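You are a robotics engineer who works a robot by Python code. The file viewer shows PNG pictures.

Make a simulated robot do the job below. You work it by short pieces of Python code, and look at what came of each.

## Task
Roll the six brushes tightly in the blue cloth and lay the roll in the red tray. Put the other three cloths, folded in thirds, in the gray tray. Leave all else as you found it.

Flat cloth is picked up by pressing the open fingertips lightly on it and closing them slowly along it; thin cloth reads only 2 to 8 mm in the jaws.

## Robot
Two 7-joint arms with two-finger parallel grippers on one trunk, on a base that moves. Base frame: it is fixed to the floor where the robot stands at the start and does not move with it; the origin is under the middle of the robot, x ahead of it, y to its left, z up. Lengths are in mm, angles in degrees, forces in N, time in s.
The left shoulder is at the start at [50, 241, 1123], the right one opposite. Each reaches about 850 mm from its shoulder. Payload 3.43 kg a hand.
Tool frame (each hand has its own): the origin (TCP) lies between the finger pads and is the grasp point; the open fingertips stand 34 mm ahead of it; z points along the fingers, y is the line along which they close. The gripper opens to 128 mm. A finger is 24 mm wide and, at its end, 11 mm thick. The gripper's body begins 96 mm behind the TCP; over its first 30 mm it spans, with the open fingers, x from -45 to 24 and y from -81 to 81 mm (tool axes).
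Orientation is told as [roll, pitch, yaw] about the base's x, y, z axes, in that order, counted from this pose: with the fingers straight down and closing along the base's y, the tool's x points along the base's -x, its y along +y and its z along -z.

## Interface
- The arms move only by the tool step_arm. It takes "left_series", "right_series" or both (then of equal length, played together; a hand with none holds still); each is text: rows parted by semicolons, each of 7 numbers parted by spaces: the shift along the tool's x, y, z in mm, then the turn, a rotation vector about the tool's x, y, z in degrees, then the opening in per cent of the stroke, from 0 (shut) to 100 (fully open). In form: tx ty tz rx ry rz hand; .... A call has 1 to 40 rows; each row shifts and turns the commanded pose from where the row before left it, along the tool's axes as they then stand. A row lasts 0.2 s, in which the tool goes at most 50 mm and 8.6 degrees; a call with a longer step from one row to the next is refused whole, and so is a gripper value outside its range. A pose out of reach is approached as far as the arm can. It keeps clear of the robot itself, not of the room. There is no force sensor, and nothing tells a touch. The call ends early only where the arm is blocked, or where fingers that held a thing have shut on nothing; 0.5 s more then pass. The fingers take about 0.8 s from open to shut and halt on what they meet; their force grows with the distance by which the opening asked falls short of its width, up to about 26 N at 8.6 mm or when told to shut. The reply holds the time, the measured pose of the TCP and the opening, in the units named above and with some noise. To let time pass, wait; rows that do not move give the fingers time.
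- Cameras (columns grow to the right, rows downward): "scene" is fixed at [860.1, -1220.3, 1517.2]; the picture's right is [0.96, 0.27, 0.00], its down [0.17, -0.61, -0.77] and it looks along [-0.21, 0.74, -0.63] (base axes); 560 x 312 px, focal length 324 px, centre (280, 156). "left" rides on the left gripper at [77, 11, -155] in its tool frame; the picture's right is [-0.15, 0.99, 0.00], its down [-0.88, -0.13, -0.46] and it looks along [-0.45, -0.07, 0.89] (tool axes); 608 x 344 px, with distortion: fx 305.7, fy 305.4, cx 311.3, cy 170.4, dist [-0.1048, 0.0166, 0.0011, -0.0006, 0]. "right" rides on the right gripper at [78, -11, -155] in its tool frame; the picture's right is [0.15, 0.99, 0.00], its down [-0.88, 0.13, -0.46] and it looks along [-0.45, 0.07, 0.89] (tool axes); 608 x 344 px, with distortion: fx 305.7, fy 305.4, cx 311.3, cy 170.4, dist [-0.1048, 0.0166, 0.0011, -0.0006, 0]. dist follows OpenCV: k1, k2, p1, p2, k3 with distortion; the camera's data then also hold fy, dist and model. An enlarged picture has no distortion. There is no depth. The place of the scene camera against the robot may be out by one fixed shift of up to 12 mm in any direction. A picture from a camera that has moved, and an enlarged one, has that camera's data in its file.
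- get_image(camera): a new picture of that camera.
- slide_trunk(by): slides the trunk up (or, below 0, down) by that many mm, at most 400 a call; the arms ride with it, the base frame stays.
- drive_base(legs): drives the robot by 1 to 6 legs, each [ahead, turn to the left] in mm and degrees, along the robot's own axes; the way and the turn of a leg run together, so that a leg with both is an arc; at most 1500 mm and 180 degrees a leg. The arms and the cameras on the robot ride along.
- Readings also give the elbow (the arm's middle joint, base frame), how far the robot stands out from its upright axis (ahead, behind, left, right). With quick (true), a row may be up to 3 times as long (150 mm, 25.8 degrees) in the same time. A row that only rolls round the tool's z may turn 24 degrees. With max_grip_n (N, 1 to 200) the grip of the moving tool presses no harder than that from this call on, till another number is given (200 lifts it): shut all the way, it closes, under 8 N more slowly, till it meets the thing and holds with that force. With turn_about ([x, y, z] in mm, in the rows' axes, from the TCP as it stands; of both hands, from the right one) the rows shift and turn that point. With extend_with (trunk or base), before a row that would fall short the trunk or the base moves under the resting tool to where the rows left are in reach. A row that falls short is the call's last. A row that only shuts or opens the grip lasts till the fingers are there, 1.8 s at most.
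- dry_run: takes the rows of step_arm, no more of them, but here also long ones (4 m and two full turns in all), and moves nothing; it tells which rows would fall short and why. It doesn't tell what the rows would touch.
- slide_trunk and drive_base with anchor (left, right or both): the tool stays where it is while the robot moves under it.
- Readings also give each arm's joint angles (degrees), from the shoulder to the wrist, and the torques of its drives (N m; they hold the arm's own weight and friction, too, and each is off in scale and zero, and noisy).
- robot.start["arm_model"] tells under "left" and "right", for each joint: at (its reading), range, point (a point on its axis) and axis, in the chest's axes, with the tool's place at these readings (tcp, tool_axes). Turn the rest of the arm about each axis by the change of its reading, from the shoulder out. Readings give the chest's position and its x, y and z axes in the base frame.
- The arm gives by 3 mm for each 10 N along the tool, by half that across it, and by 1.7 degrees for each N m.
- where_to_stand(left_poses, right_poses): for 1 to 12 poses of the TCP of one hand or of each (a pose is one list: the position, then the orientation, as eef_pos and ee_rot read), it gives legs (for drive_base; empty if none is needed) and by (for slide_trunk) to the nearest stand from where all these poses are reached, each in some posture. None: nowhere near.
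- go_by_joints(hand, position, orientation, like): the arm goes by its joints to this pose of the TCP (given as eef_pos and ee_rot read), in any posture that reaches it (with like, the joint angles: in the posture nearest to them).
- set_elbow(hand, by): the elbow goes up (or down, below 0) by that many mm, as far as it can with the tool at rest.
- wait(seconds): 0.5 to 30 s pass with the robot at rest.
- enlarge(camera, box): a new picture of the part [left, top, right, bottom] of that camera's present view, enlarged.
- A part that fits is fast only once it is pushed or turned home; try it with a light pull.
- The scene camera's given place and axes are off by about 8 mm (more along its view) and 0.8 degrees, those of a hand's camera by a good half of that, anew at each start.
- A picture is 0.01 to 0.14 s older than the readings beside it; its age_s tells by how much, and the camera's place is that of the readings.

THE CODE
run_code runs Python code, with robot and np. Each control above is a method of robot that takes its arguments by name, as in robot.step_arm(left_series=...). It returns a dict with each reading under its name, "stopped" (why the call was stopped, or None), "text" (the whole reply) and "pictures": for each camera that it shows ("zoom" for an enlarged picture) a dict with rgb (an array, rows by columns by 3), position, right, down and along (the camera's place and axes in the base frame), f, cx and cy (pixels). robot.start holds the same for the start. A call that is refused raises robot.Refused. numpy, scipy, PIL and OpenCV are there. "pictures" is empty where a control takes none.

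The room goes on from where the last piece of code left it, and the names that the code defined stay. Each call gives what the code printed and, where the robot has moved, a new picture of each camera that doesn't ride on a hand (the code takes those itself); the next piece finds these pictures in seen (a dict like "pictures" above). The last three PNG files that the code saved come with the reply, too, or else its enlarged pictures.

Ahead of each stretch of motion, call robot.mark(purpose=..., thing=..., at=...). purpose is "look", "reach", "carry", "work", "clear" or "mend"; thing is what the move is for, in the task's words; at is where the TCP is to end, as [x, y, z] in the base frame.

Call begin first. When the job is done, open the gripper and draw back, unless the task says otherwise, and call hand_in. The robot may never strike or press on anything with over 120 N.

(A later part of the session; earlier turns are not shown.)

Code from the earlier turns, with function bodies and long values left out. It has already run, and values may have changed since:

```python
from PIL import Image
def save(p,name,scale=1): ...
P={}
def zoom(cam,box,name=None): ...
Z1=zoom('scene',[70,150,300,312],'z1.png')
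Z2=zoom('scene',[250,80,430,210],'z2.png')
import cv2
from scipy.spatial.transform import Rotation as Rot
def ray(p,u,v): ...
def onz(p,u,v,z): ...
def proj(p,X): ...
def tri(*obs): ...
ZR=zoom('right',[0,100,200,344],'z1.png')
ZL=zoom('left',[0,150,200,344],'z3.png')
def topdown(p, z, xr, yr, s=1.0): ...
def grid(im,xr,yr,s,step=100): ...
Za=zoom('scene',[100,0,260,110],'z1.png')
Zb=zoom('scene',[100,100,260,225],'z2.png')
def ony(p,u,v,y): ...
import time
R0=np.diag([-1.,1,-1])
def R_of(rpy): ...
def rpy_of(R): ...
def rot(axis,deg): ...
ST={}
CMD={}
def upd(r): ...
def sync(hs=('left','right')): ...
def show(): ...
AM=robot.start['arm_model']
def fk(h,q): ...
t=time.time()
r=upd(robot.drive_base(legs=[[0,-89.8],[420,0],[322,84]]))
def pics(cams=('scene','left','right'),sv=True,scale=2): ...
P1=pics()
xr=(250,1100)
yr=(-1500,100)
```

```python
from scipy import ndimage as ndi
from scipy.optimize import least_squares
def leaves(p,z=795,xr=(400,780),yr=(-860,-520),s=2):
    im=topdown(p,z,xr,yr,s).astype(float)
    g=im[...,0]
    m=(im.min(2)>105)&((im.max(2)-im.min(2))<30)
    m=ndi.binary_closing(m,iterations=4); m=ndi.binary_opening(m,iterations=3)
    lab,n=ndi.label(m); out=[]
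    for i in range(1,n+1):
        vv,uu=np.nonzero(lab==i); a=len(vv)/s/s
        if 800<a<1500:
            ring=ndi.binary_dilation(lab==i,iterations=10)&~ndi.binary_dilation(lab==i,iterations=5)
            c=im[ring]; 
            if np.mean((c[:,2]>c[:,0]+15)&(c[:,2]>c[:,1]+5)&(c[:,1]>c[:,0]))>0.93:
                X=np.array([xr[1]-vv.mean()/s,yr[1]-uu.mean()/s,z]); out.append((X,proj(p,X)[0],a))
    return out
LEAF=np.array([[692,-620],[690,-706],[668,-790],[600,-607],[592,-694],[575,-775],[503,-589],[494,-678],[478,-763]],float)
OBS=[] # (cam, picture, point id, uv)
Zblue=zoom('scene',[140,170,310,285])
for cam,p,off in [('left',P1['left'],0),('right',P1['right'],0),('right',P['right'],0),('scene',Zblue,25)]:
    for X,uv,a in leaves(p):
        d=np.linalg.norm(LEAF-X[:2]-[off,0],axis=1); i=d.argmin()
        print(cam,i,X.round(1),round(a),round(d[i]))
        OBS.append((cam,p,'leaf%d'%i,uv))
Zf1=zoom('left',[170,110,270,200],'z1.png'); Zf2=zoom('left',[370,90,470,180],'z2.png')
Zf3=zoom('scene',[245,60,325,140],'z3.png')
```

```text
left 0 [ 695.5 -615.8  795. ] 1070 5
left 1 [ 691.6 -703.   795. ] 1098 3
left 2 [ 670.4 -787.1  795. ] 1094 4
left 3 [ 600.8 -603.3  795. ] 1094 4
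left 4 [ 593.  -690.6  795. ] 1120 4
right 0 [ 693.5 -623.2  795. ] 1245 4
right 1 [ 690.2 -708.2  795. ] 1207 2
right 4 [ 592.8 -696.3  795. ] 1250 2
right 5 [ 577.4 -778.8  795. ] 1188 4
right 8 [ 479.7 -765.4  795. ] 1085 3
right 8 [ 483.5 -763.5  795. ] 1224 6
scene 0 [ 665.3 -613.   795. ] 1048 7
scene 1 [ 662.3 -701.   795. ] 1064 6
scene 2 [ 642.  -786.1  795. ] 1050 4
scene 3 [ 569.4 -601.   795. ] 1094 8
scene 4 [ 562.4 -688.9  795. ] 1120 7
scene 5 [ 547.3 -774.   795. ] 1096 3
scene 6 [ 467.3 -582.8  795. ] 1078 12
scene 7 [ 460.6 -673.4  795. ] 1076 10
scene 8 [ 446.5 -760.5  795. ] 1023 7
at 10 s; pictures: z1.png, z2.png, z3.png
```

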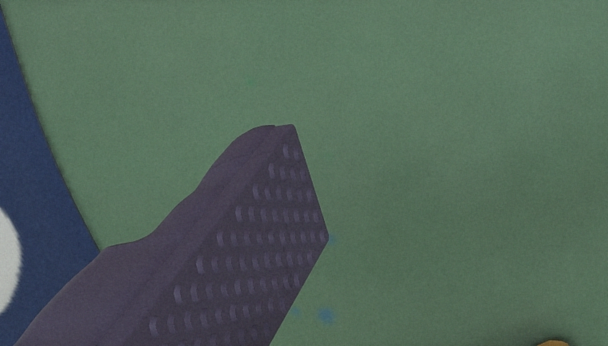

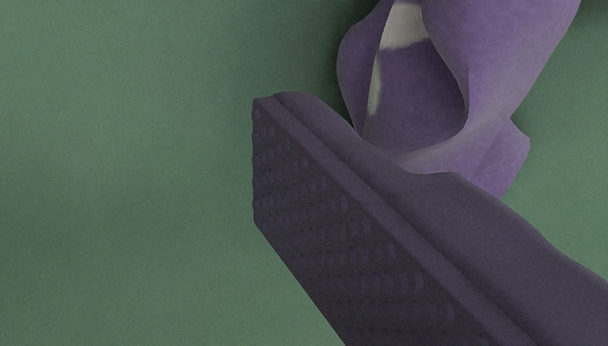

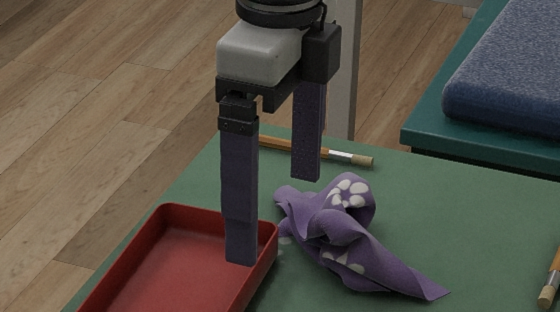

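```python
Zf4=zoom('right',[170,85,270,175],'z1.png'); Zf5=zoom('right',[360,115,460,205],'z2.png')
Zf6=zoom('scene',[30,220,110,300],'z3.png')
def tool2w(h,v): return np.array(ST[h+'_eef_pos'])+R_of(ST[h+'_ee_rot'])@np.array(v,float)
for nm,Z,h,y in [('f1',Zf1,'left',-64),('f2',Zf2,'left',64),('f4',Zf4,'right',-64),('f5',Zf5,'right',64)]:
    print(nm,proj(Z,[tool2w(h,[12,y,34]),tool2w(h,[-12,y,34])]).round(1).tolist())
print('scene L',proj(Zf3,[tool2w('left',[12,64,34]),tool2w('left',[-12,64,34]),tool2w('left',[12,-75,34]),tool2w('left',[-12,-75,34])]).round(1).tolist())
print('scene R',proj(Zf6,[tool2w('right',[12,64,34]),tool2w('right',[-12,64,34])]).round(1).tolist())
```

```text
f1 [[285.3, 129.8], [322.7, 247.8]]
f2 [[246.5, 106.4], [247.1, 233.3]]
f4 [[295.6, 122.8], [295.1, 250.6]]
f5 [[296.5, 108.9], [259.2, 226.9]]
scene L [[323.4, 182.9], [349.5, 188.7], [259.0, 266.7], [287.4, 273.7]]
scene R [[318.9, 252.2], [357.8, 272.0]]
at 10 s; pictures: z1.png, z2.png, z3.png
```

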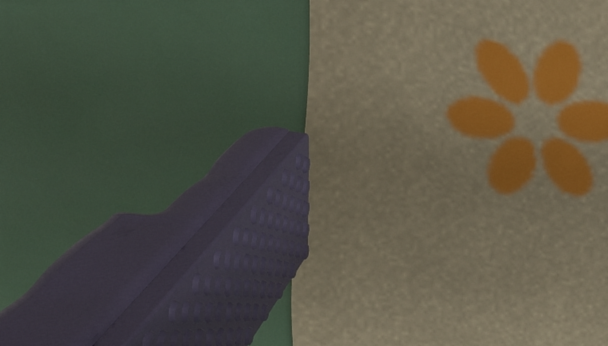

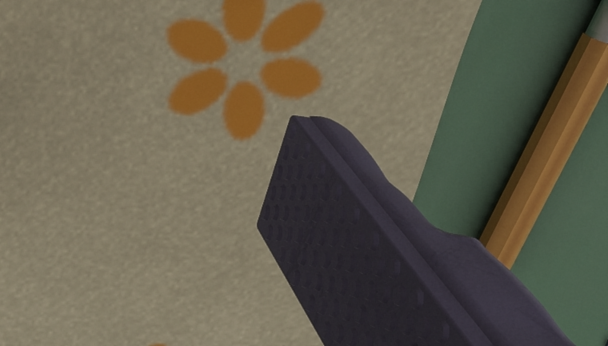

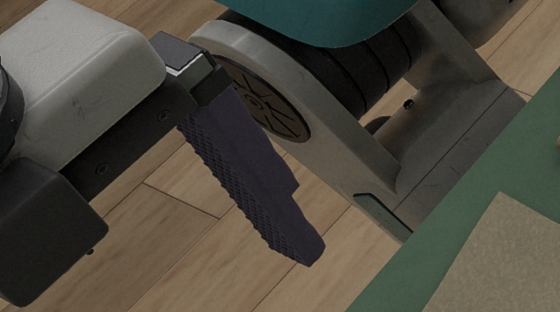

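```python
CAL={c:np.zeros(6) for c in('left','right','scene')}
def corr(p,cam,c=None):
    c=CAL[cam] if c is None else c
    M=np.stack([p['right'],p['down'],p['along']],1).astype(float)
    U,_,Vt=np.linalg.svd(M);M=U@Vt
    M2=M@Rot.from_rotvec(np.radians(c[3:])).as_matrix()
    q=dict(p);q['position']=np.array(p['position'],float)+M@c[:3];q['right'],q['down'],q['along']=M2.T
    return q
FIX=[] # cam,pic,hand pose,(sx,y,z),uv,sigma
def addfix(cam,Z,h,sx,y,uv,sig): FIX.append((cam,Z,np.array(ST[h+'_eef_pos']),R_of(ST[h+'_ee_rot']),sx,y,np.array(uv,float),sig))
addfix('left',Zf1,'left',1,-64,(293,124),3);addfix('left',Zf1,'left',-1,-64,(329,237),3)
addfix('left',Zf2,'left',1,64,(253,98),3);addfix('left',Zf2,'left',-1,64,(254,222),3)
addfix('right',Zf4,'right',1,-64,(308,133),3);addfix('right',Zf4,'right',-1,-64,(308,255),3)
addfix('right',Zf5,'right',1,64,(292,116),3);addfix('right',Zf5,'right',-1,64,(257,227),3)
addfix('scene',Zf3,'left',1,64,(291,176),2);addfix('scene',Zf3,'left',-1,64,(319,182),2)
addfix('scene',Zf6,'right',1,64,(272,250),4);addfix('scene',Zf6,'right',-1,64,(309,267),4)
OBS+= [('scene',Z2,'corner',np.array([119,24.])),('left',ZL,'corner',np.array([266,47.])),('right',P['right'],'corner',np.array([571,245.5])),
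       ('scene',Z1,'bnr',np.array([223,166.])),('right',ZR,'bnr',np.array([64,61.])),('right',P1['right'],'bnr',np.array([546.5,83.])),
       ('scene',Z1,'bnl',np.array([325,48.])),('right',ZR,'bnl',np.array([320,119.])),
       ('scene',Z1,'bfl',np.array([492,101.])),('right',P1['right'],'bfl',np.array([586,270.])),
       ('scene',Z1,'bfr',np.array([419,247.])),('left',P1['left'],'bfr',np.array([30,222.])),
       ('scene',Z1,'enl',np.array([171,229.])),('right',P1['right'],'enl',np.array([473.5,69.]))]
def calibrate(verbose=True):
    global ZT,PTS,WPAD
    ids=sorted({o[2] for o in OBS})
    x0=[*CAL['left'],*CAL['right'],*CAL['scene'],793,11.5]
    for i in ids:
        o=[o for o in OBS if o[2]==i][-1]; x0+=list(onz(o[1],*o[3],793)[:2])
    def res(x):
        C={'left':x[:6],'right':x[6:12],'scene':x[12:18]};r=[]
        for c in('left','right'): r+=list(C[c][:3]/3)+list(C[c][3:]/0.4)
        r+=list(C['scene'][:3]/10)+list(C['scene'][3:]/0.7)
        for cam,p,i,uv in OBS:
            k=ids.index(i);X=[x[20+2*k],x[21+2*k],x[18]]
            sig=(0.5 if i.startswith('leaf') else 0.8)*max(1,p['f']/320)**0.7
            r+=list((proj(corr(p,cam,C[cam]),X)[0]-uv)/sig)
        for cam,p,pos,R,sx,y,uv,sig in FIX:
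            r+=list((proj(corr(p,cam,C[cam]),pos+R@[sx*x[19],y,34])[0]-uv)/sig)
        return np.array(r)
    s=least_squares(res,x0,loss='soft_l1');x=s.x
    CAL['left'],CAL['right'],CAL['scene']=x[:6],x[6:12],x[12:18];ZT=x[18];WPAD=x[19]
    PTS={i:x[20+2*k:22+2*k] for k,i in enumerate(ids)}
    if verbose:
        cov=np.linalg.inv(s.jac.T@s.jac)
        print({k:v.round(2) for k,v in CAL.items()},'ZT',ZT,'+-',cov[18,18]**.5,'w',WPAD);print(s.fun[18:].round(1));print({k:v.round(1).tolist() for k,v in PTS.items()})
calibrate()
```

```text
{'left': array([-0.58,  1.92, -0.18,  0.09, -0.18,  0.12]), 'right': array([-2.97, -0.11, -4.9 ,  0.15,  0.53,  0.26]), 'scene': array([ 8.5 ,  0.05, -1.72, -0.32,  1.1 , -0.19])} ZT 798.0731481367011 +- 0.8779503181998709 w 11.62853484940917
[ 0.3 -0.2  0.1 -0.1 -0.1 -0.  -0.1 -0.2 -0.  -0.2 -0.1 -0.2  0.  -0.1
 -0.1 -0.   0.  -0.2  0.2  0.1 -0.5 -0.3  0.1  0.4  0.1  0.3  0.1 -0.
  0.4  0.1  0.4  0.1  0.2  0.1 -0.  -0.  -0.  -0.   0.6 -0.2 -0.8 -1.2
 -0.7  0.4  4.3  1.6  0.2 -0.   0.2 -0.1 -0.3 -0.1  0.4 -0.7 -0.2 -0.1
  0.1  0.3  0.2 -0.1 -0.8  0.1  0.4  0.3 -0.3  0.1  0.1  0.2  0.1 -0.1
  0.1  0.4 -0.   0.1 -0.1 -0.1  0.3  0.5 -0.1  0.2 -0.2 -0.2 -0.2 -0.
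 -0.4  0.1 -1.8  0.  -0.7 -0.9 -0.4 -0.4]
{'bfl': [750.9, -574.1], 'bfr': [717.3, -835.1], 'bnl': [452.5, -532.3], 'bnr': [419.8, -793.0], 'corner': [489.4, 82.1], 'enl': [408.7, -896.3], 'leaf0': [694.6, -615.9], 'leaf1': [690.5, -702.8], 'leaf2': [669.2, -786.8], 'leaf3': [600.4, -603.5], 'leaf4': [592.4, -690.4], 'leaf5': [576.2, -774.6], 'leaf6': [500.0, -585.6], 'leaf7': [492.2, -675.0], 'leaf8': [477.8, -760.6]}
at 10 s; pictures: none, as the robot has not moved
```

```python
a=onz(corr(P1['right'],'right'),210,0.5,ZT); b=np.r_[PTS['corner'],ZT]
print(a,b,np.degrees(np.arctan2(b[0]-a[0],b[1]-a[1])))
TH=-6.1
RW=rot([0,0,1],TH)
OW=np.array([489.4,82.1,0])+RW@np.array([0,-750,0]); OW[2]=797.0
def W2B(p): return OW+np.array(p,float)@RW.T
def B2W(p): return (np.array(p,float)-OW)@RW
def camW(p,cam):
    q=corr(p,cam); q['position']=B2W(q['position'])
    for k in('right','down','along'): q[k]=RW.T@q[k]
    return q
def getW(cam,box=None):
    p=robot.get_image(camera=cam)['pictures'][cam] if box is None else robot.enlarge(camera=cam,box=[int(v) for v in box])['pictures']['zoom']
    q=camW(p,cam); q['raw']=p; return q
def topW(p,xr,yr,s=1,z=1,name=None,step=100):
    im=grid(topdown(p,z,xr,yr,s),xr,yr,s,step)
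    if name: Image.fromarray(im).save(name)
    return im
def scene_top(xr,yr,s=1,z=1,tile=110):
    # mosaic of enlarged scene tiles, rectified to plane z
    base=getW('scene'); out=topdown(base,z,xr,yr,s)
    xs=np.arange(xr[1],xr[0],-1/s); ys=np.arange(yr[1],yr[0],-1/s);Y,X=np.meshgrid(ys,xs)
    uv=proj(base,np.stack([X.ravel(),Y.ravel(),np.full(X.size,z)],1)); U=uv[:,0].reshape(X.shape);V=uv[:,1].reshape(X.shape)
    th=int(tile*312/560)
    u0,u1=max(0,U.min()),min(560,U.max());v0,v1=max(0,V.min()),min(312,V.max())
    for u in np.arange(u0,u1,tile-6):
        for v in np.arange(v0,v1,th-6):
            uu=int(min(max(u-3,0),560-tile));vv=int(min(max(v-3,0),312-th))
            m=(U>=uu+1)&(U<uu+tile-1)&(V>=vv+1)&(V<vv+th-1)
            if m.sum()<20: continue
            Z=getW('scene',[uu,vv,uu+tile,vv+th]); out[m]=topdown(Z,z,xr,yr,s)[m]
    return out
print('robot in W',B2W([200.2,-643.8,0]))
t0=ST['time']
xr=(-50,700);yr=(-450,800)
im=scene_top(xr,yr,1.25,z=8,tile=180); Image.fromarray(grid(im,xr,yr,1.25,50)).save('top.png')
```

```text
[  341.60316024 -1204.97341322   798.07314814] [489.39394276  82.13400482 798.07314814] 6.550242023451131
robot in W [-210.42544406   -2.52148308 -797.        ]
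at 10 s; pictures: top.png
```

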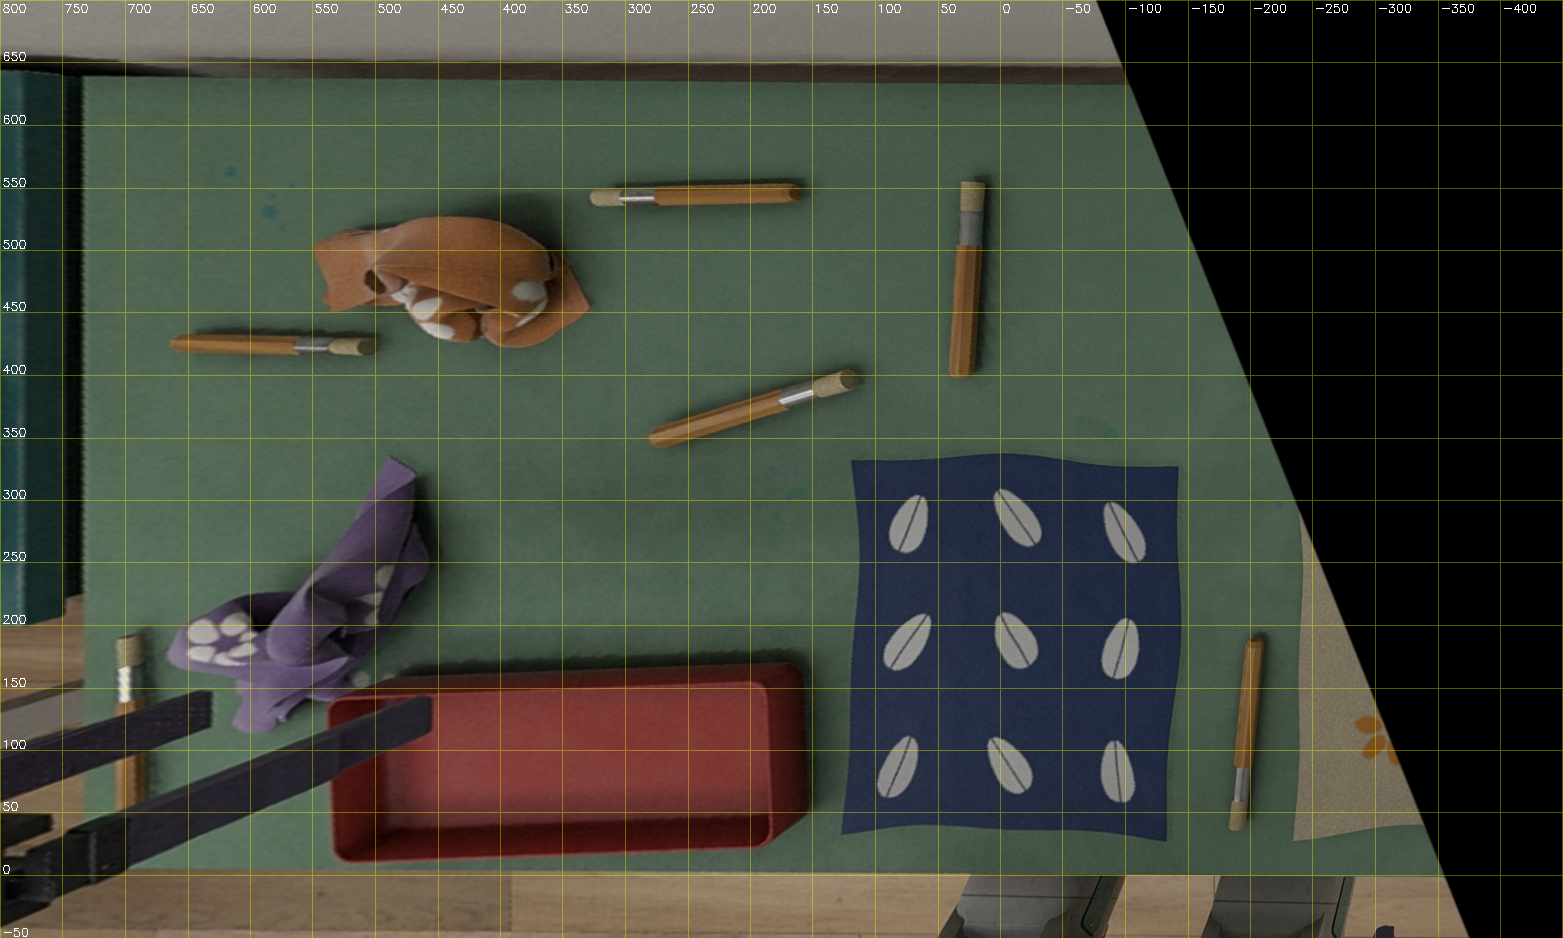

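```python
TH=-6.4; RW=rot([0,0,1],TH); OW=np.array([489.4,82.1,0])+RW@np.array([0,-750,0]); OW[2]=797.0
def cam_in_robot(p,cam,xy,hd):
    q=corr(p,cam);Rz=rot([0,0,1],hd);q['position']=Rz.T@(q['position']-[xy[0],xy[1],0])
    for k in('right','down','along'): q[k]=Rz.T@q[k]
    return q
Zw=zoom('scene',[20,100,200,290])
A=cam_in_robot(Za,'scene',(0,0),0);B=cam_in_robot(Zw,'scene',(197.7,-645.5),-7.5);Ab=cam_in_robot(Zb,'scene',(0,0),0)
def drawbox(p,name,boxes,sc=2):
    im=cv2.resize(np.asarray(p['rgb']).astype(np.uint8),None,fx=sc,fy=sc,interpolation=cv2.INTER_CUBIC)
    for pts,col in boxes:
        uv=((proj(p,pts)+0.5)*sc).astype(np.int32); cv2.polylines(im,[uv],False,col,1)
    Image.fromarray(im).save(name)
def rect(x0,x1,y0,y1,z): return [[x0,y0,z],[x1,y0,z],[x1,y1,z],[x0,y1,z],[x0,y0,z]]
bx=[(rect(-100,100,-140,140,900),(255,255,0)),(rect(-200,50,-170,170,780),(255,0,0))]
drawbox(A,'z1.png',bx);drawbox(B,'z2.png',bx);drawbox(Ab,'z3.png',bx)
```

```text
at 10 s; pictures: z1.png, z2.png, z3.png
```

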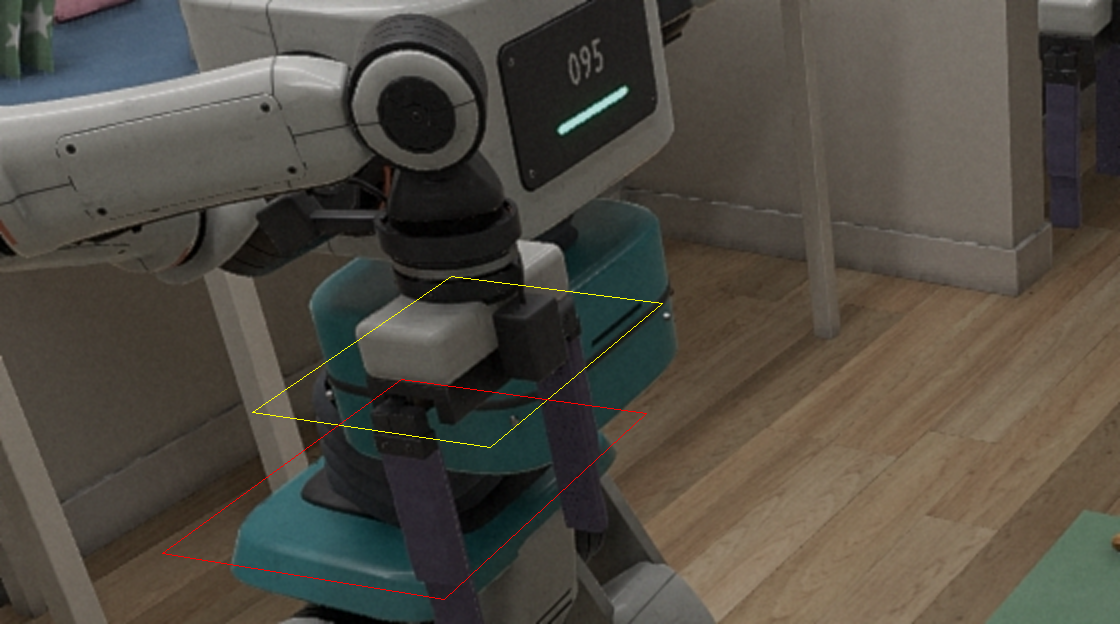

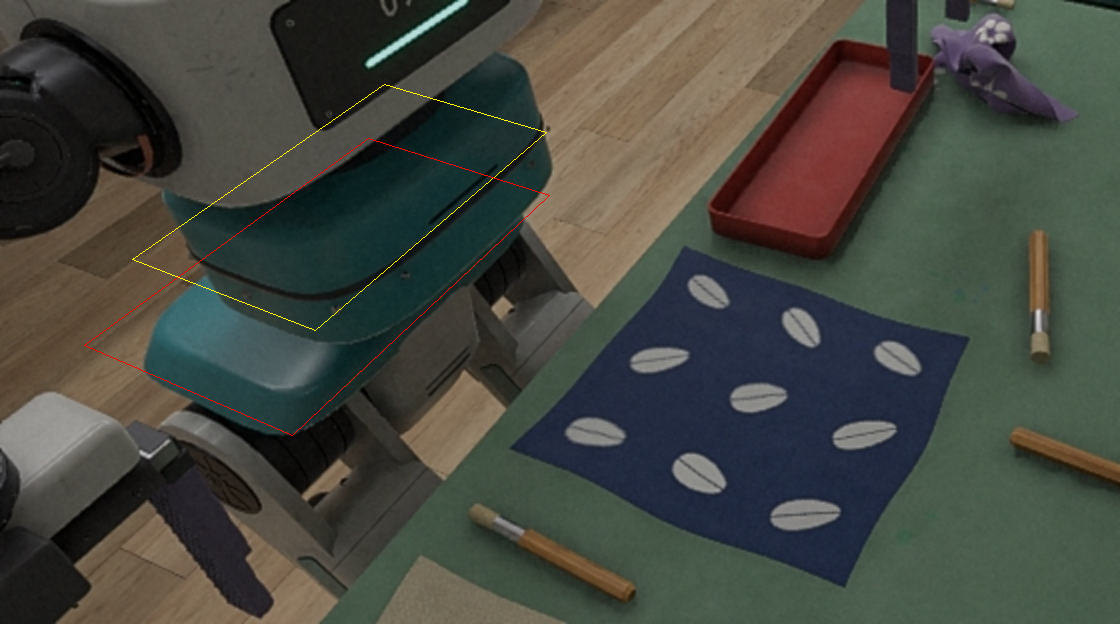

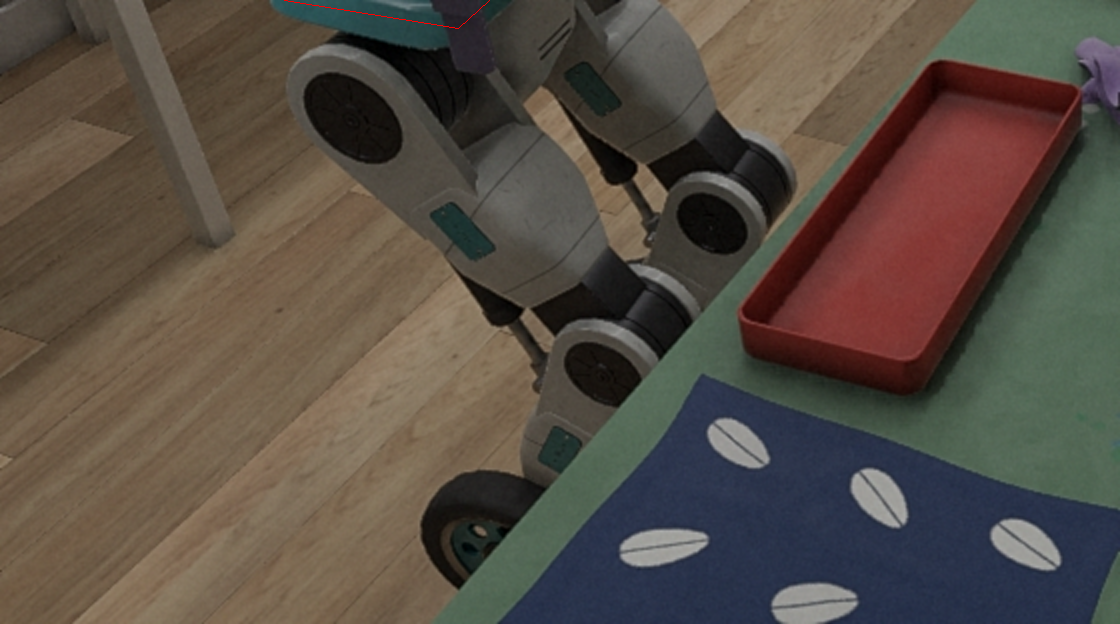

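```python
from scipy.interpolate import PchipInterpolator
def ori(yaw,fwd=0,left=0,pre=0):
    return rot([0,0,1],pre)@rot([0,1,0],-fwd)@rot([1,0,0],left)@rot([0,0,1],yaw)@R0
def cur(h): return B2W(CMD[h][0]),RW.T@CMD[h][1],CMD[h][2]
def meas(h): return B2W(ST[h+'_eef_pos']),RW.T@R_of(ST[h+'_ee_rot']),ST[h+'_opening']
def wp(p=None,R=None,o=None,v=44,tip=None,w=7.8,n=0): return dict(p=p,R=R,o=o,v=v,tip=tip,w=w,n=n)
def dense(h,wps,N=60,start=None,lin=False):
    p,R,o=cur(h) if start is None else start; Ps=[p+R[:,2]*34];Rs=[R];Os=[o]
    for k in wps:
        R=Rs[-1] if k['R'] is None else k['R']
        if k['tip'] is not None: t=np.array(k['tip'],float)
        elif k['p'] is not None: t=np.array(k['p'],float)+R[:,2]*34
        else: t=Ps[-1]
        Ps.append(t);Rs.append(R);Os.append(Os[-1] if k['o'] is None else k['o'])
    Ps=np.array(Ps)
    d=[max(np.linalg.norm(Ps[i+1]-Ps[i]),1e-3)**0.75 for i in range(len(wps))];T=np.r_[0,np.cumsum(d)]
    f=PchipInterpolator(T,Ps) if (len(wps)>1 and not lin) else (lambda t:np.stack([np.interp(t,T,Ps[:,j]) for j in range(3)],-1))
    PP=[Ps[0]-Rs[0][:,2]*34];RR=[Rs[0]];OO=[Os[0]];DT=[]
    for i,k in enumerate(wps):
        rv=Rot.from_matrix(Rs[i].T@Rs[i+1]).as_rotvec()
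        for j in range(1,N+1):
            s=j/N;R=Rs[i]@Rot.from_rotvec(rv*s).as_matrix();q=f(T[i]+d[i]*s)-R[:,2]*34
            DT.append(max(np.linalg.norm(q-PP[-1])/k['v'],np.degrees(np.linalg.norm(rv))/N/k['w'],abs(Os[i+1]-Os[i])/N/30,k['n']/N,1e-6))
            PP.append(q);RR.append(R);OO.append(Os[i]+(Os[i+1]-Os[i])*s)
    return np.array(PP),np.array(RR),np.array(OO),np.array(DT)
def ease(DT):
    T=np.r_[0,np.cumsum(DT)];tot=T[-1]
    if tot<1.5: n=int(np.ceil(tot-1e-3)) or 1; return np.interp(np.linspace(0,tot,n+1)[1:],T,np.arange(len(T)))
    n=int(np.ceil(tot+1)); w=np.ones(n);w[0]=w[-1]=0.5
    return np.interp(np.cumsum(w)/w.sum()*tot,T,np.arange(len(T)))
def sample(D,idx):
    PP,RR,OO,_=D;out=[]
    for x in idx:
        i=min(int(x),len(PP)-2);s=x-i
        out.append((PP[i]*(1-s)+PP[i+1]*s,RR[i]@Rot.from_rotvec(Rot.from_matrix(RR[i].T@RR[i+1]).as_rotvec()*s).as_matrix(),OO[i]*(1-s)+OO[i+1]*s))
    return out
def plan(left=None,right=None,together=False,lin=False,delay=None,start=None):
    H={h:w for h,w in(('left',left),('right',right)) if w}
    D={h:dense(h,w,lin=lin,start=(start or {}).get(h)) for h,w in H.items()}
    if together:
        idx=ease(np.maximum(D['left'][3],D['right'][3])); S={h:sample(D[h],idx) for h in H}
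    else: S={h:sample(D[h],ease(D[h][3])) for h in H}
    for h in S:
        if delay and h in delay: S[h]=[(start or {}).get(h) or cur(h)]*delay[h]+S[h]
    n=max(len(s) for s in S.values())
    return {h:s+[s[-1]]*(n-len(s)) for h,s in S.items()}
def torows(h,S):
    p,R,o=cur(h);rows=[];os=[s[2] for s in S]
    # hold back opening changes under 3.3 mm
    oq=[];last=o
    for i,x in enumerate(os):
        j=i
        sg=np.sign(x-last)
        while j+1<len(os) and np.sign(os[j+1]-os[j])==sg and sg!=0: j+=1
        end=os[j]
        if abs(x-last)>=3.3: last=end if abs(end-x)<3.3 else x
        oq.append(last)
    for (q,Q,_),oo in zip(S,oq):
        t=R.T@(q-p);rv=np.degrees(Rot.from_matrix(R.T@Q).as_rotvec())
        rows.append(np.r_[t,rv,np.clip(oo/1.28,0,100)]);p,R=q,Q
    return np.array(rows),oq
def txt(rows): return '; '.join(' '.join('%.3f'%v for v in r) for r in rows)
def dry(S):
    n=len(next(iter(S.values())));k=int(np.ceil(n/40))
    S2={h:(s[k-1::k] if n%k==0 else s[k-1::k]+[s[-1]]) for h,s in S.items()}
    return robot.dry_run(**{h+'_series':txt(torows(h,s)[0]) for h,s in S2.items()})['text']
LOG=[]
def run(S,check=True,quiet=False,**kw):
    if check:
        t=dry(S)
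        if 'every row is in reach' not in t: print('NOT RUN:',t); return False
    RS={h:torows(h,s) for h,s in S.items()};n=len(next(iter(S.values())))
    for i in range(0,n,40):
        r=upd(robot.step_arm(**{h+'_series':txt(RS[h][0][i:i+40]) for h in S},**kw));LOG.append(r['text'])
        j=min(i+40,n)-1
        for h in S: CMD[h]=[W2B(S[h][j][0]),RW@S[h][j][1],RS[h][1][j]]
        extra={k:v for k,v in r.items() if k not in robot.start}
        if r['stopped'] or extra:
            print('STOP',r['stopped'],extra)
            if r['stopped']: sync(list(S)); st(); return False
    if not quiet: st(list(S))
    return True
def st(hs=('left','right')):
    for h in hs:
        p,R,o=meas(h);c=cur(h)
        print(h,'tip',(p+R[:,2]*34).round(1),'err',(p-c[0]).round(1),'rerr %.1f'%np.degrees(Rot.from_matrix(R.T@c[1]).magnitude()),'open',o,'q',np.round(ST[h+'_joint angles']).astype(int).tolist(),'t',ST['time'])
def go(left=None,right=None,together=False,lin=False,delay=None,**kw): return run(plan(left,right,together,lin,delay),**kw)
def mark(purpose,thing,p): robot.mark(purpose=purpose,thing=thing,at=[round(float(v),1) for v in W2B(p)])
mark('reach','brushes',meas('right')[0]+[85,0,0])
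r=upd(robot.drive_base(legs=[[85,1.0]])); print(r['text']); sync(); st()
print(B2W([*ST['robot x, y, heading'][:2],0]))
```

```text
time: 11.4
left_eef_pos: [733.0, -362.0, 989.3]
left_ee_rot: [-0.1, 0.2, -6.4]
left_opening: 128.0
left_joint angles: [116.8, 66.7, -103.7, 107.1, -76.7, 97.6, -140.1]
left_joint torques: [10.21, -3.62, 8.83, -1.78, 0.01, 0.0, -0.1]
left_elbow: [514.0, -161.0, 1182.0]
right_eef_pos: [532.9, -1098.3, 1008.4]
right_ee_rot: [0.0, 0.0, -6.3]
right_opening: 128.0
right_joint angles: [27.8, 104.0, -10.1, 123.0, -69.5, 98.1, -150.2]
right_joint torques: [3.78, 9.22, 5.76, -2.44, 0.1, 0.01, -0.12]
right_elbow: [253.0, -1199.0, 1195.0]
trunk travel left (down, up): [-294.0, 107.0]
robot x, y, heading: [279.6, -653.2, -6.2]
stands out: [470.0, 280.0, 580.0, 610.0]
chest position: [280.5, -655.8, 1122.7]
chest axes: [[0.9938, -0.1115, -0.0005], [0.1115, 0.9938, 0.0], [0.0005, 0.0, 1.0]]
left tip [291.5 335.8 158.3] err [0. 0. 0.] rerr 0.0 open 128.0 q [117, 67, -104, 107, -77, 98, -140] t 11.4
right tip [ 174.8 -418.2  177.4] err [0. 0. 0.] rerr 0.0 open 128.0 q [28, 104, -10, 123, -70, 98, -150] t 11.4
[-126.52940359   -4.10373294 -797.        ]
at 11 s; pictures: scene
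```

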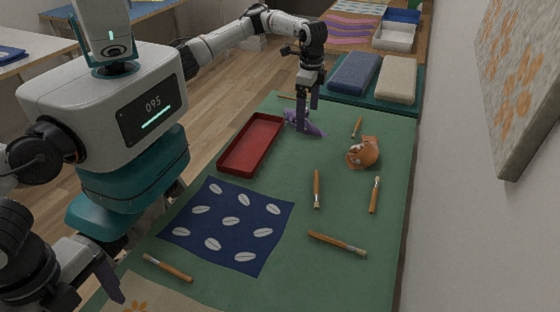

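```python
def zoomW(cam,c,half,z=0):
    base=getW(cam);c=np.array([c[0],c[1],z],float)
    h=np.broadcast_to(half,2)
    uv=proj(base,[c+[i*h[0],j*h[1],0] for i in(-1,1) for j in(-1,1)])
    W,H=base['rgb'].shape[1],base['rgb'].shape[0]
    box=[max(0,uv[:,0].min()),max(0,uv[:,1].min()),min(W,uv[:,0].max()+1),min(H,uv[:,1].max()+1)]
    return getW(cam,box)
def brushfit(p,c,z,half=95,s=3,ang=None):
    xr=(c[0]-half,c[0]+half);yr=(c[1]-half,c[1]+half);im=topdown(p,z,xr,yr,s);f=im.astype(float)
    m=(f[...,0]>f[...,1]*1.2)&(f[...,0]>f[...,2]*1.7)&(f[...,0]>45)
    m=ndi.binary_opening(ndi.binary_closing(m,iterations=2),iterations=2);lab,n=ndi.label(m)
    best=None
    for i in range(1,n+1):
        vv,uu=np.nonzero(lab==i)
        if len(vv)<300*s*s: continue
        X=np.stack([xr[1]-vv/s,yr[1]-uu/s],1);d=np.linalg.norm(X.mean(0)-c[:2])
        if best is None or d<best[0]: best=(d,X)
    if best is None: return None,im
    X=best[1];mu=X.mean(0);w,V=np.linalg.eigh(np.cov((X-mu).T));e=V[:,1];t=(X-mu)@e
    return dict(c=mu.round(1),ang=round(np.degrees(np.arctan2(e[1],e[0]))%180,1),len=round(np.ptp(t),1),wid=round((12*w[0])**.5,1)),im
B={1:(100,698),2:(424,605),3:(544,225),4:(365,225),5:(455,27),6:(135,-198)}
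ims=[]
for k,c in B.items():
    f,im=brushfit(zoomW('scene',c,95,8),np.array(c,float),8);print(k,f);ims.append(grid(im,(c[0]-95,c[0]+95),(c[1]-95,c[1]+95),3,50))
Image.fromarray(np.vstack([np.hstack(ims[:3]),np.hstack(ims[3:])])).save('top.png')
pl=getW('left');pr=getW('right');save(pl,'left.png',2);save(pr,'right.png',2)
for k in(2,3,4,5): print('L',k,brushfit(pl,np.array(B[k],float),8)[0])
print('R6',brushfit(pr,np.array(B[6],float),7)[0])
```

```text
1 {'c': array([ 92.5, 694.9]), 'ang': np.float64(179.9), 'len': np.float64(94.0), 'wid': np.float64(22.2)}
2 {'c': array([426.5, 613.9]), 'ang': np.float64(89.3), 'len': np.float64(103.2), 'wid': np.float64(14.2)}
3 {'c': array([548. , 221.5]), 'ang': np.float64(91.5), 'len': np.float64(118.0), 'wid': np.float64(15.2)}
4 {'c': array([367.6, 228.1]), 'ang': np.float64(107.4), 'len': np.float64(113.6), 'wid': np.float64(17.3)}
5 {'c': array([455.8,  30.2]), 'ang': np.float64(176.6), 'len': np.float64(106.0), 'wid': np.float64(19.8)}
6 {'c': array([ 143.3, -198.3]), 'ang': np.float64(174.5), 'len': np.float64(105.3), 'wid': np.float64(14.3)}
L 2 {'c': array([426.7, 614.4]), 'ang': np.float64(87.7), 'len': np.float64(88.7), 'wid': np.float64(14.5)}
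L 3 None
L 4 {'c': array([363.8, 241.3]), 'ang': np.float64(109.3), 'len': np.float64(76.5), 'wid': np.float64(16.8)}
L 5 {'c': array([420.2,  30.5]), 'ang': np.float64(163.5), 'len': np.float64(43.2), 'wid': np.float64(17.4)}
R6 {'c': array([ 143.6, -198.3]), 'ang': np.float64(174.7), 'len': np.float64(99.9), 'wid': np.float64(14.6)}
at 11 s; pictures: top.png, left.png, right.png
```

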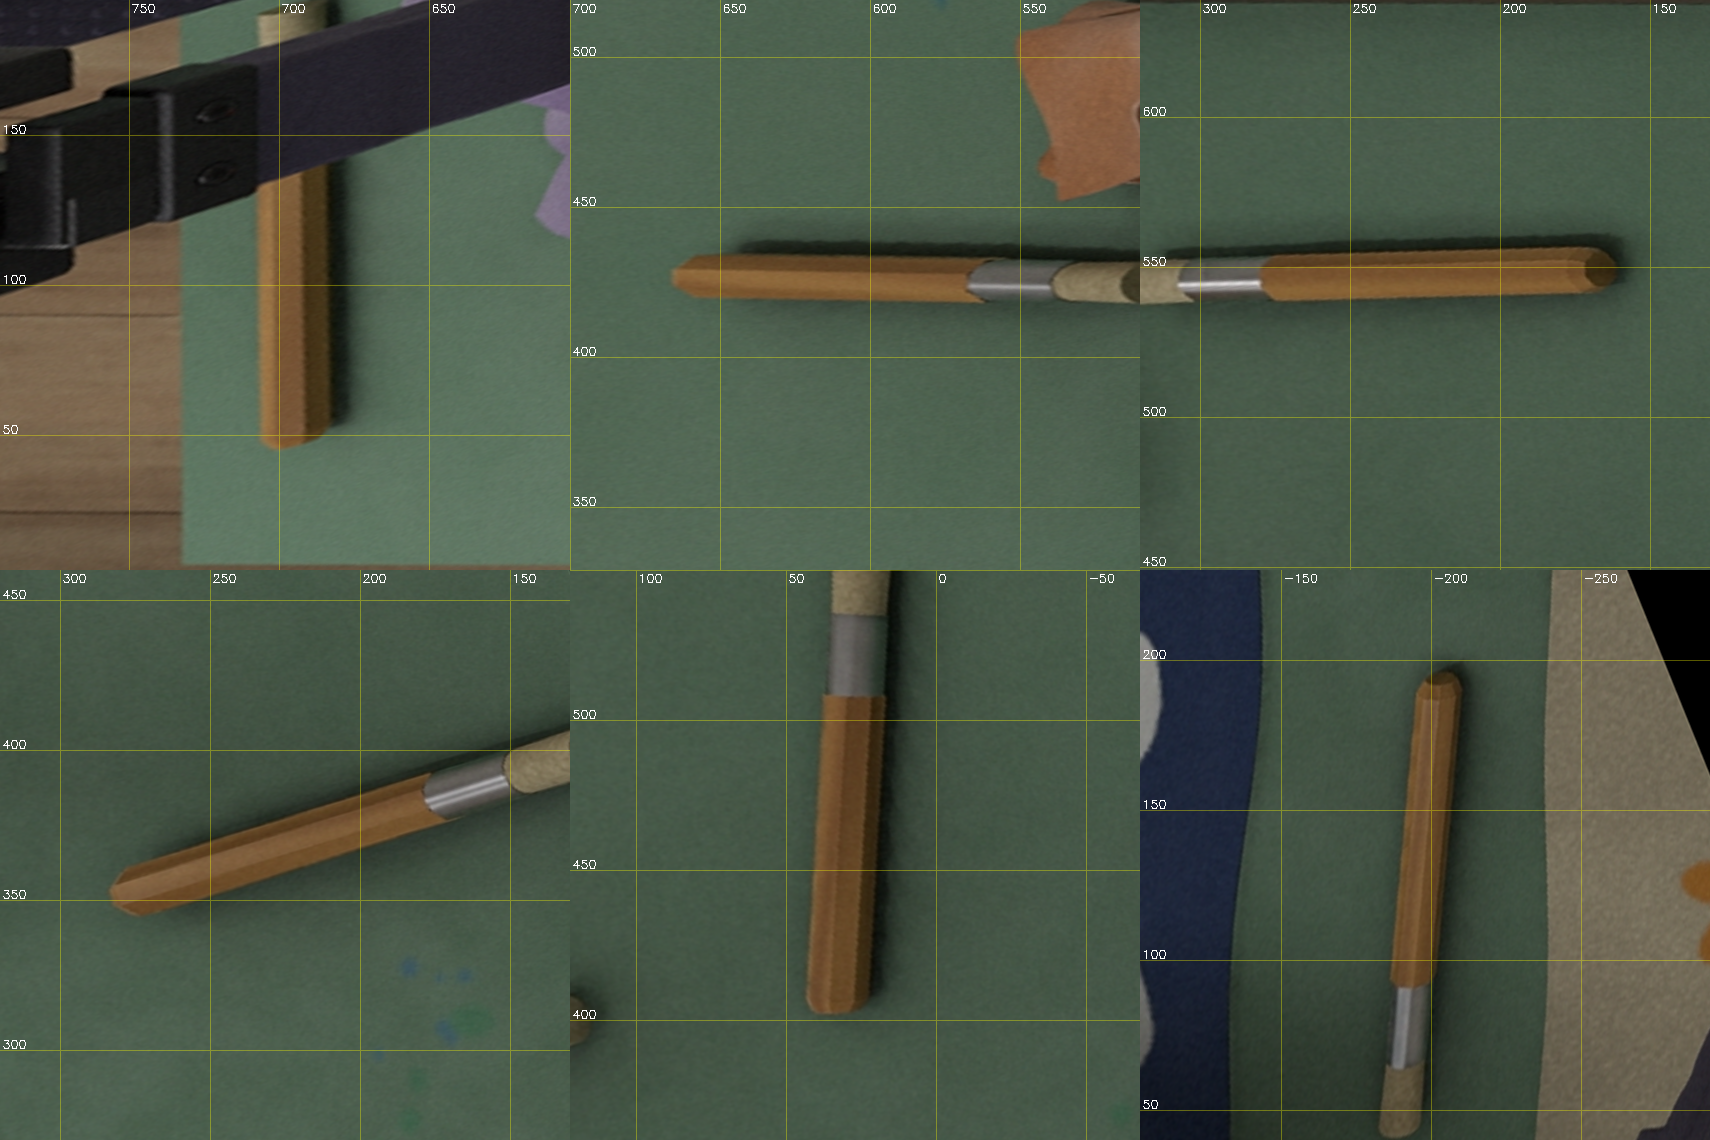

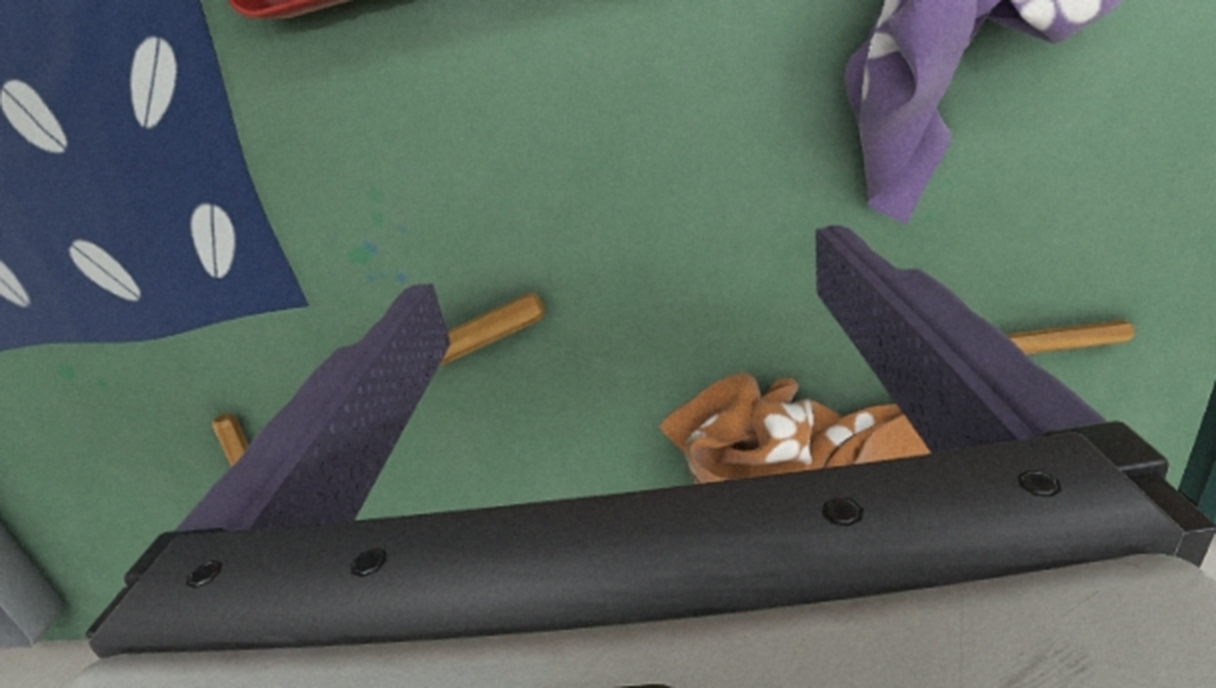

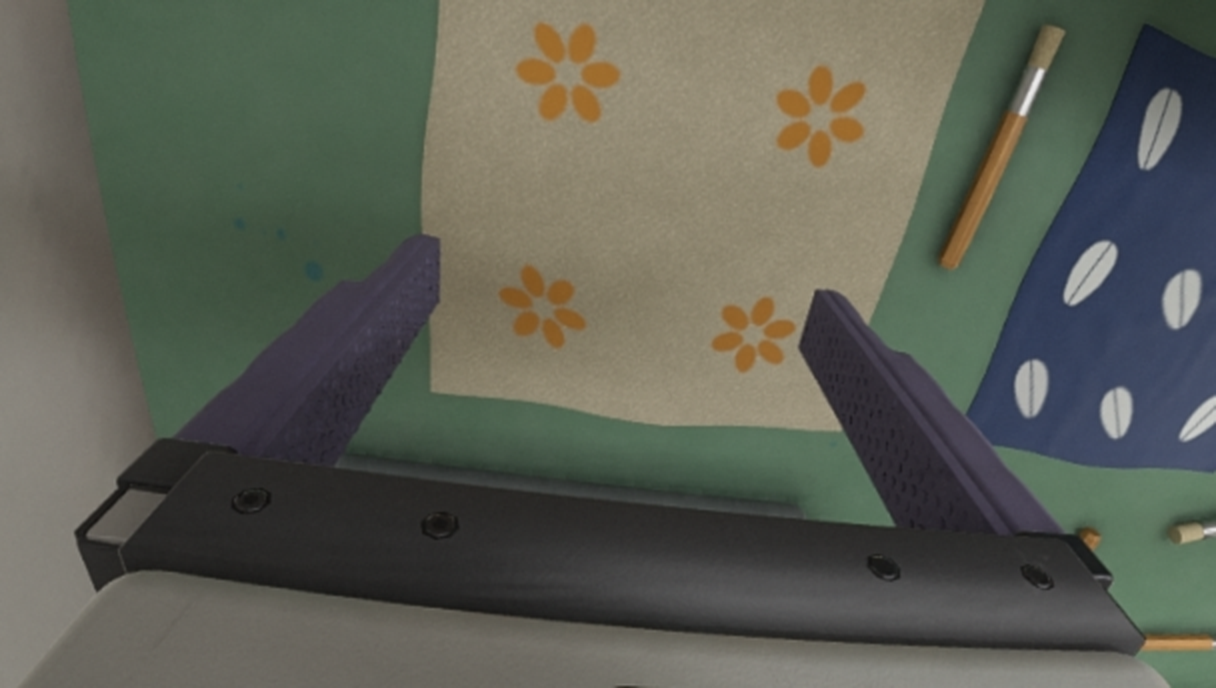

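```python
BR={1:dict(c=(120,695),ang=0,D=21),2:dict(c=(426,586),ang=89.3,D=13.5),3:dict(c=(547.5,246),ang=91.5,D=14.5),
    4:dict(c=(376,201),ang=107.4,D=16.5),5:dict(c=(481,28.7),ang=-3.4,D=19),6:dict(c=(118.5,-196),ang=-5.4,D=13.5)}
R1=ori(0);R5=ori(0,fwd=12,pre=-3.4)
S=plan(left=[wp(tip=[120,695,55],R=R1,o=46)],right=[wp(tip=[470,29.3,60],R=R5,o=46)])
print(len(S['left']))
mark('reach','brushes',[120,695,89])
run(S)
pl=getW('left');pr=getW('right');save(pl,'left.png',2);save(pr,'right.png',2)
print(brushfit(pl,np.array([100,695.]),10)[0],brushfit(pr,np.array([455,30.]),9.5)[0])
```

```text
14
NOT RUN: left hand would fall short: row 6, 7, 8, 9, 10, 11 (row 6: joint 7 at its end (1 is at the shoulder); short by 6.0 mm and 0.0 degrees; another posture of the arm reaches the last pose; with extend_with the robot looks for a place from which the rows are in reach)
right hand would fall short: row 9, 10, 11, 12, 13, 14 (row 9: joint 1, 2 at its end (1 is at the shoulder); short by 25.0 mm and 0.0 degrees; another posture of the arm reaches the last pose; with extend_with the robot looks for a place from which the rows are in reach)
None {'c': array([410.2,  31.5]), 'ang': np.float64(48.3), 'len': np.float64(27.9), 'wid': np.float64(11.9)}
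at 11 s; pictures: scene, left.png, right.png
```

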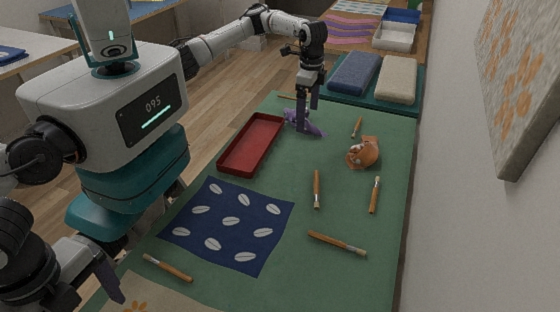

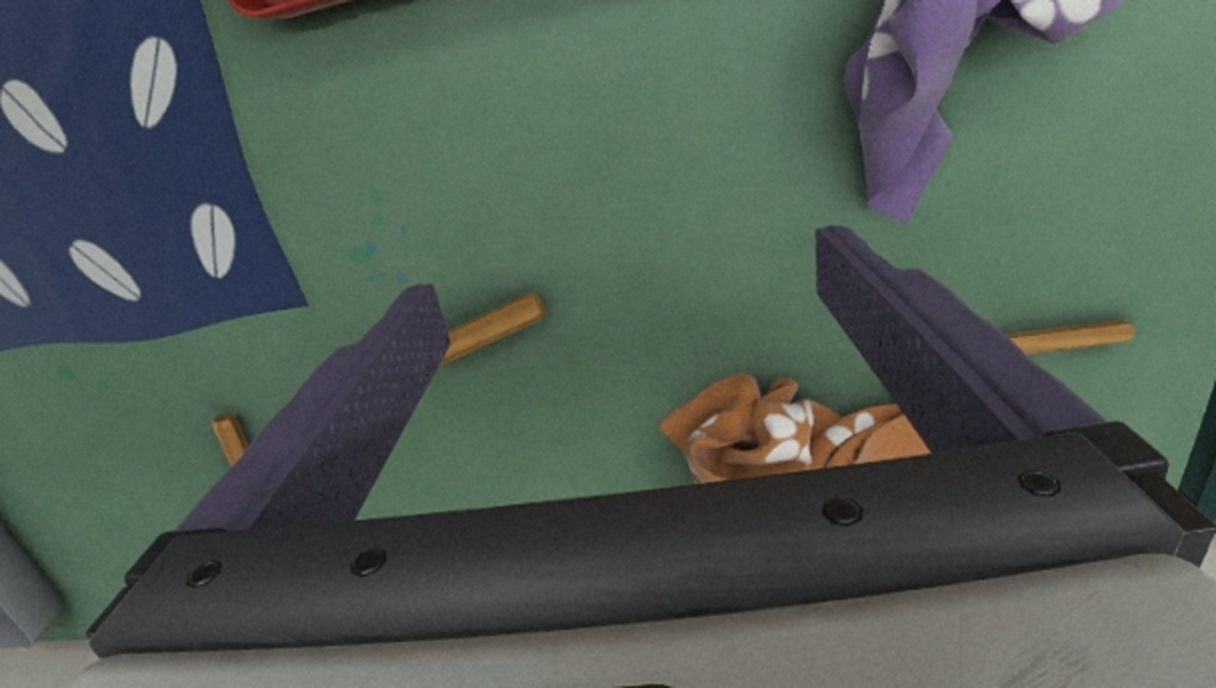

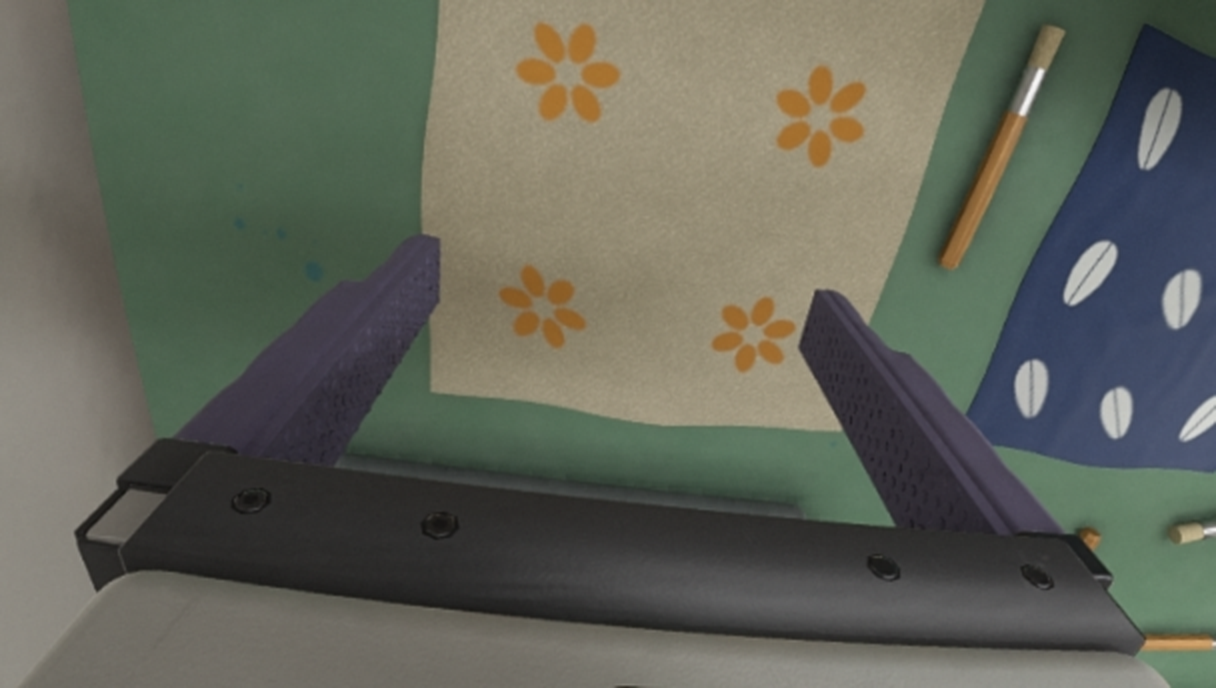

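```python
def chestT(st=None):
    return np.array(ST['chest position'],float),np.array(ST['chest axes'],float).T
def ik(h,pW,RW_,q0,shift=(0,0,0),wreg=0.02,qpref=None):
    c,C=chestT();c=c+RW@np.array(shift,float);p=C.T@(W2B(pW)-c);R=C.T@RW@RW_
    rg=np.array(AM[h]['range']);q0=np.clip(q0,rg[:,0]+0.5,rg[:,1]-0.5);qp=q0 if qpref is None else np.array(qpref)
    def f(q):
        t,Q,_=fk(h,q);return np.r_[t-p,np.degrees(Rot.from_matrix(Q.T@R).as_rotvec())*3,(q-qp)*wreg]
    s=least_squares(f,q0,bounds=(rg[:,0],rg[:,1]),max_nfev=60)
    pts=B2W(fk(h,s.x)[2]@C.T+c)
    return s.x.round(),round(float(np.linalg.norm(s.fun[:6])),1),pts[3].round()
def tcp(tip,R): return np.array(tip,float)-R[:,2]*34
QN=np.array([80,45,-70,90,-60,80,-60.])
for nm,h,tip,R in [('B1','left',[120,695,3],ori(180)),('B5','right',[481,29,5],R5),('B5b','right',[481,29,5],ori(180,fwd=12,pre=-3.4)),('B6','right',[118,-196,3],ori(0)),
   ('B2','left',[426,586,5],ori(90,left=15)),('B3','left',[547,246,5],ori(90,fwd=10)),('B4','left',[376,201,3],ori(107)),
   ('putL','left',[200,-10,5],ori(90)),('putR','right',[200,-10,5],ori(-90)),('putR5','right',[217,-10,5],ori(-90,left=-12))]:
    print(nm,ik(h,tcp(tip,R),R,QN))
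for sh in(0,-90):
  for yaw,lean in((90,-25),(270,-10)):
    for f in(-40,0,55):
        R=ori(yaw,fwd=f,left=lean);print(sh,yaw,f,ik('left',tcp([200,40,5],R),R,QN+[0,0,0,0,0,0,(yaw-90)],shift=(sh,0,0)))
```

```text
B1 (array([ 66., 104., -84.,  77., -80.,  74., -28.]), 0.0, array([-126.,  540.,  351.]))
B5 (array([  88.,   -7., -100.,   47.,  -95.,   75., -122.]), 0.0, array([ 230., -193.,  311.]))
B5b (array([  86.,   -6.,  -95.,   46., -100.,   77.,   58.]), 0.0, array([ 230., -194.,  302.]))
B6 (array([  78.,   55.,  -93.,  144., -101.,   89.,  -91.]), 11.9, array([ 115., -490.,  286.]))
B2 (array([  86.,   51.,  -96.,   45., -101.,   80.,  -94.]), 0.0, array([133., 464., 308.]))
B3 (array([ 86.,  23., -93.,  45., -93.,  75., -67.]), 0.0, array([216., 339., 303.]))
B4 (array([ 82.,  40., -89.,  91., -96.,  87., -22.]), 0.0, array([171., 420., 293.]))
putL (array([ 82.,  14., -92., 113., -99.,  89.,   9.]), 0.0, array([227., 289., 282.]))
putR (array([ 82.,  15., -92., 114., -99.,  90.,   9.]), 0.0, array([ 226., -309.,  280.]))
putR5 (array([ 87.,   4., -98., 101., -93.,  95.,   7.]), 0.0, array([ 235., -251.,  309.]))
0 90 -40 (array([ 71.,  34., -87.,  90., -60.,  83., -31.]), 0.0, array([178., 391., 238.]))
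0 90 0 (array([  65.,   47.,  -79.,  129., -104.,   70.,  -10.]), 0.0, array([132., 446., 231.]))
0 90 55 (array([ -53.,  -13.,  -19.,  144., -164.,   42., -119.]), 12.6, array([-304.,  158.,  130.]))
0 270 -40 (array([ 76.,  23., -91.,  83., -62.,  93., 153.]), 0.0, array([209., 336., 255.]))
0 270 0 (array([  47.,   25.,  -58.,  125., -117.,  109.,  172.]), 0.0, array([142., 350., 136.]))
0 270 55 (array([  46.,   28.,  -83.,  144., -164.,  107.,  172.]), 67.4, array([130., 361., 130.]))
-90 90 -40 (array([ 73.,  21., -84.,  61., -59.,  94., -42.]), 0.0, array([118., 330., 240.]))
-90 90 0 (array([ 71.,  41., -82., 110., -94.,  68., -24.]), 0.0, array([ 69., 425., 250.]))
-90 90 55 (array([ -30.,  -23.,   -9.,  137., -164.,   63., -120.]), 5.7, array([-288.,  111.,   69.]))
-90 270 -40 (array([ 77.,  10., -89.,  51., -65., 104., 137.]), 0.0, array([136., 268., 257.]))
-90 270 0 (array([ 79.,  30., -87., 106., -97.,  80., 166.]), 0.0, array([108., 373., 273.]))
-90 270 55 (array([  52.,   34.,  -83.,  136., -164.,   91.,  172.]), 45.4, array([ 47., 393., 164.]))
at 11 s; pictures: none, as the robot has not moved
```

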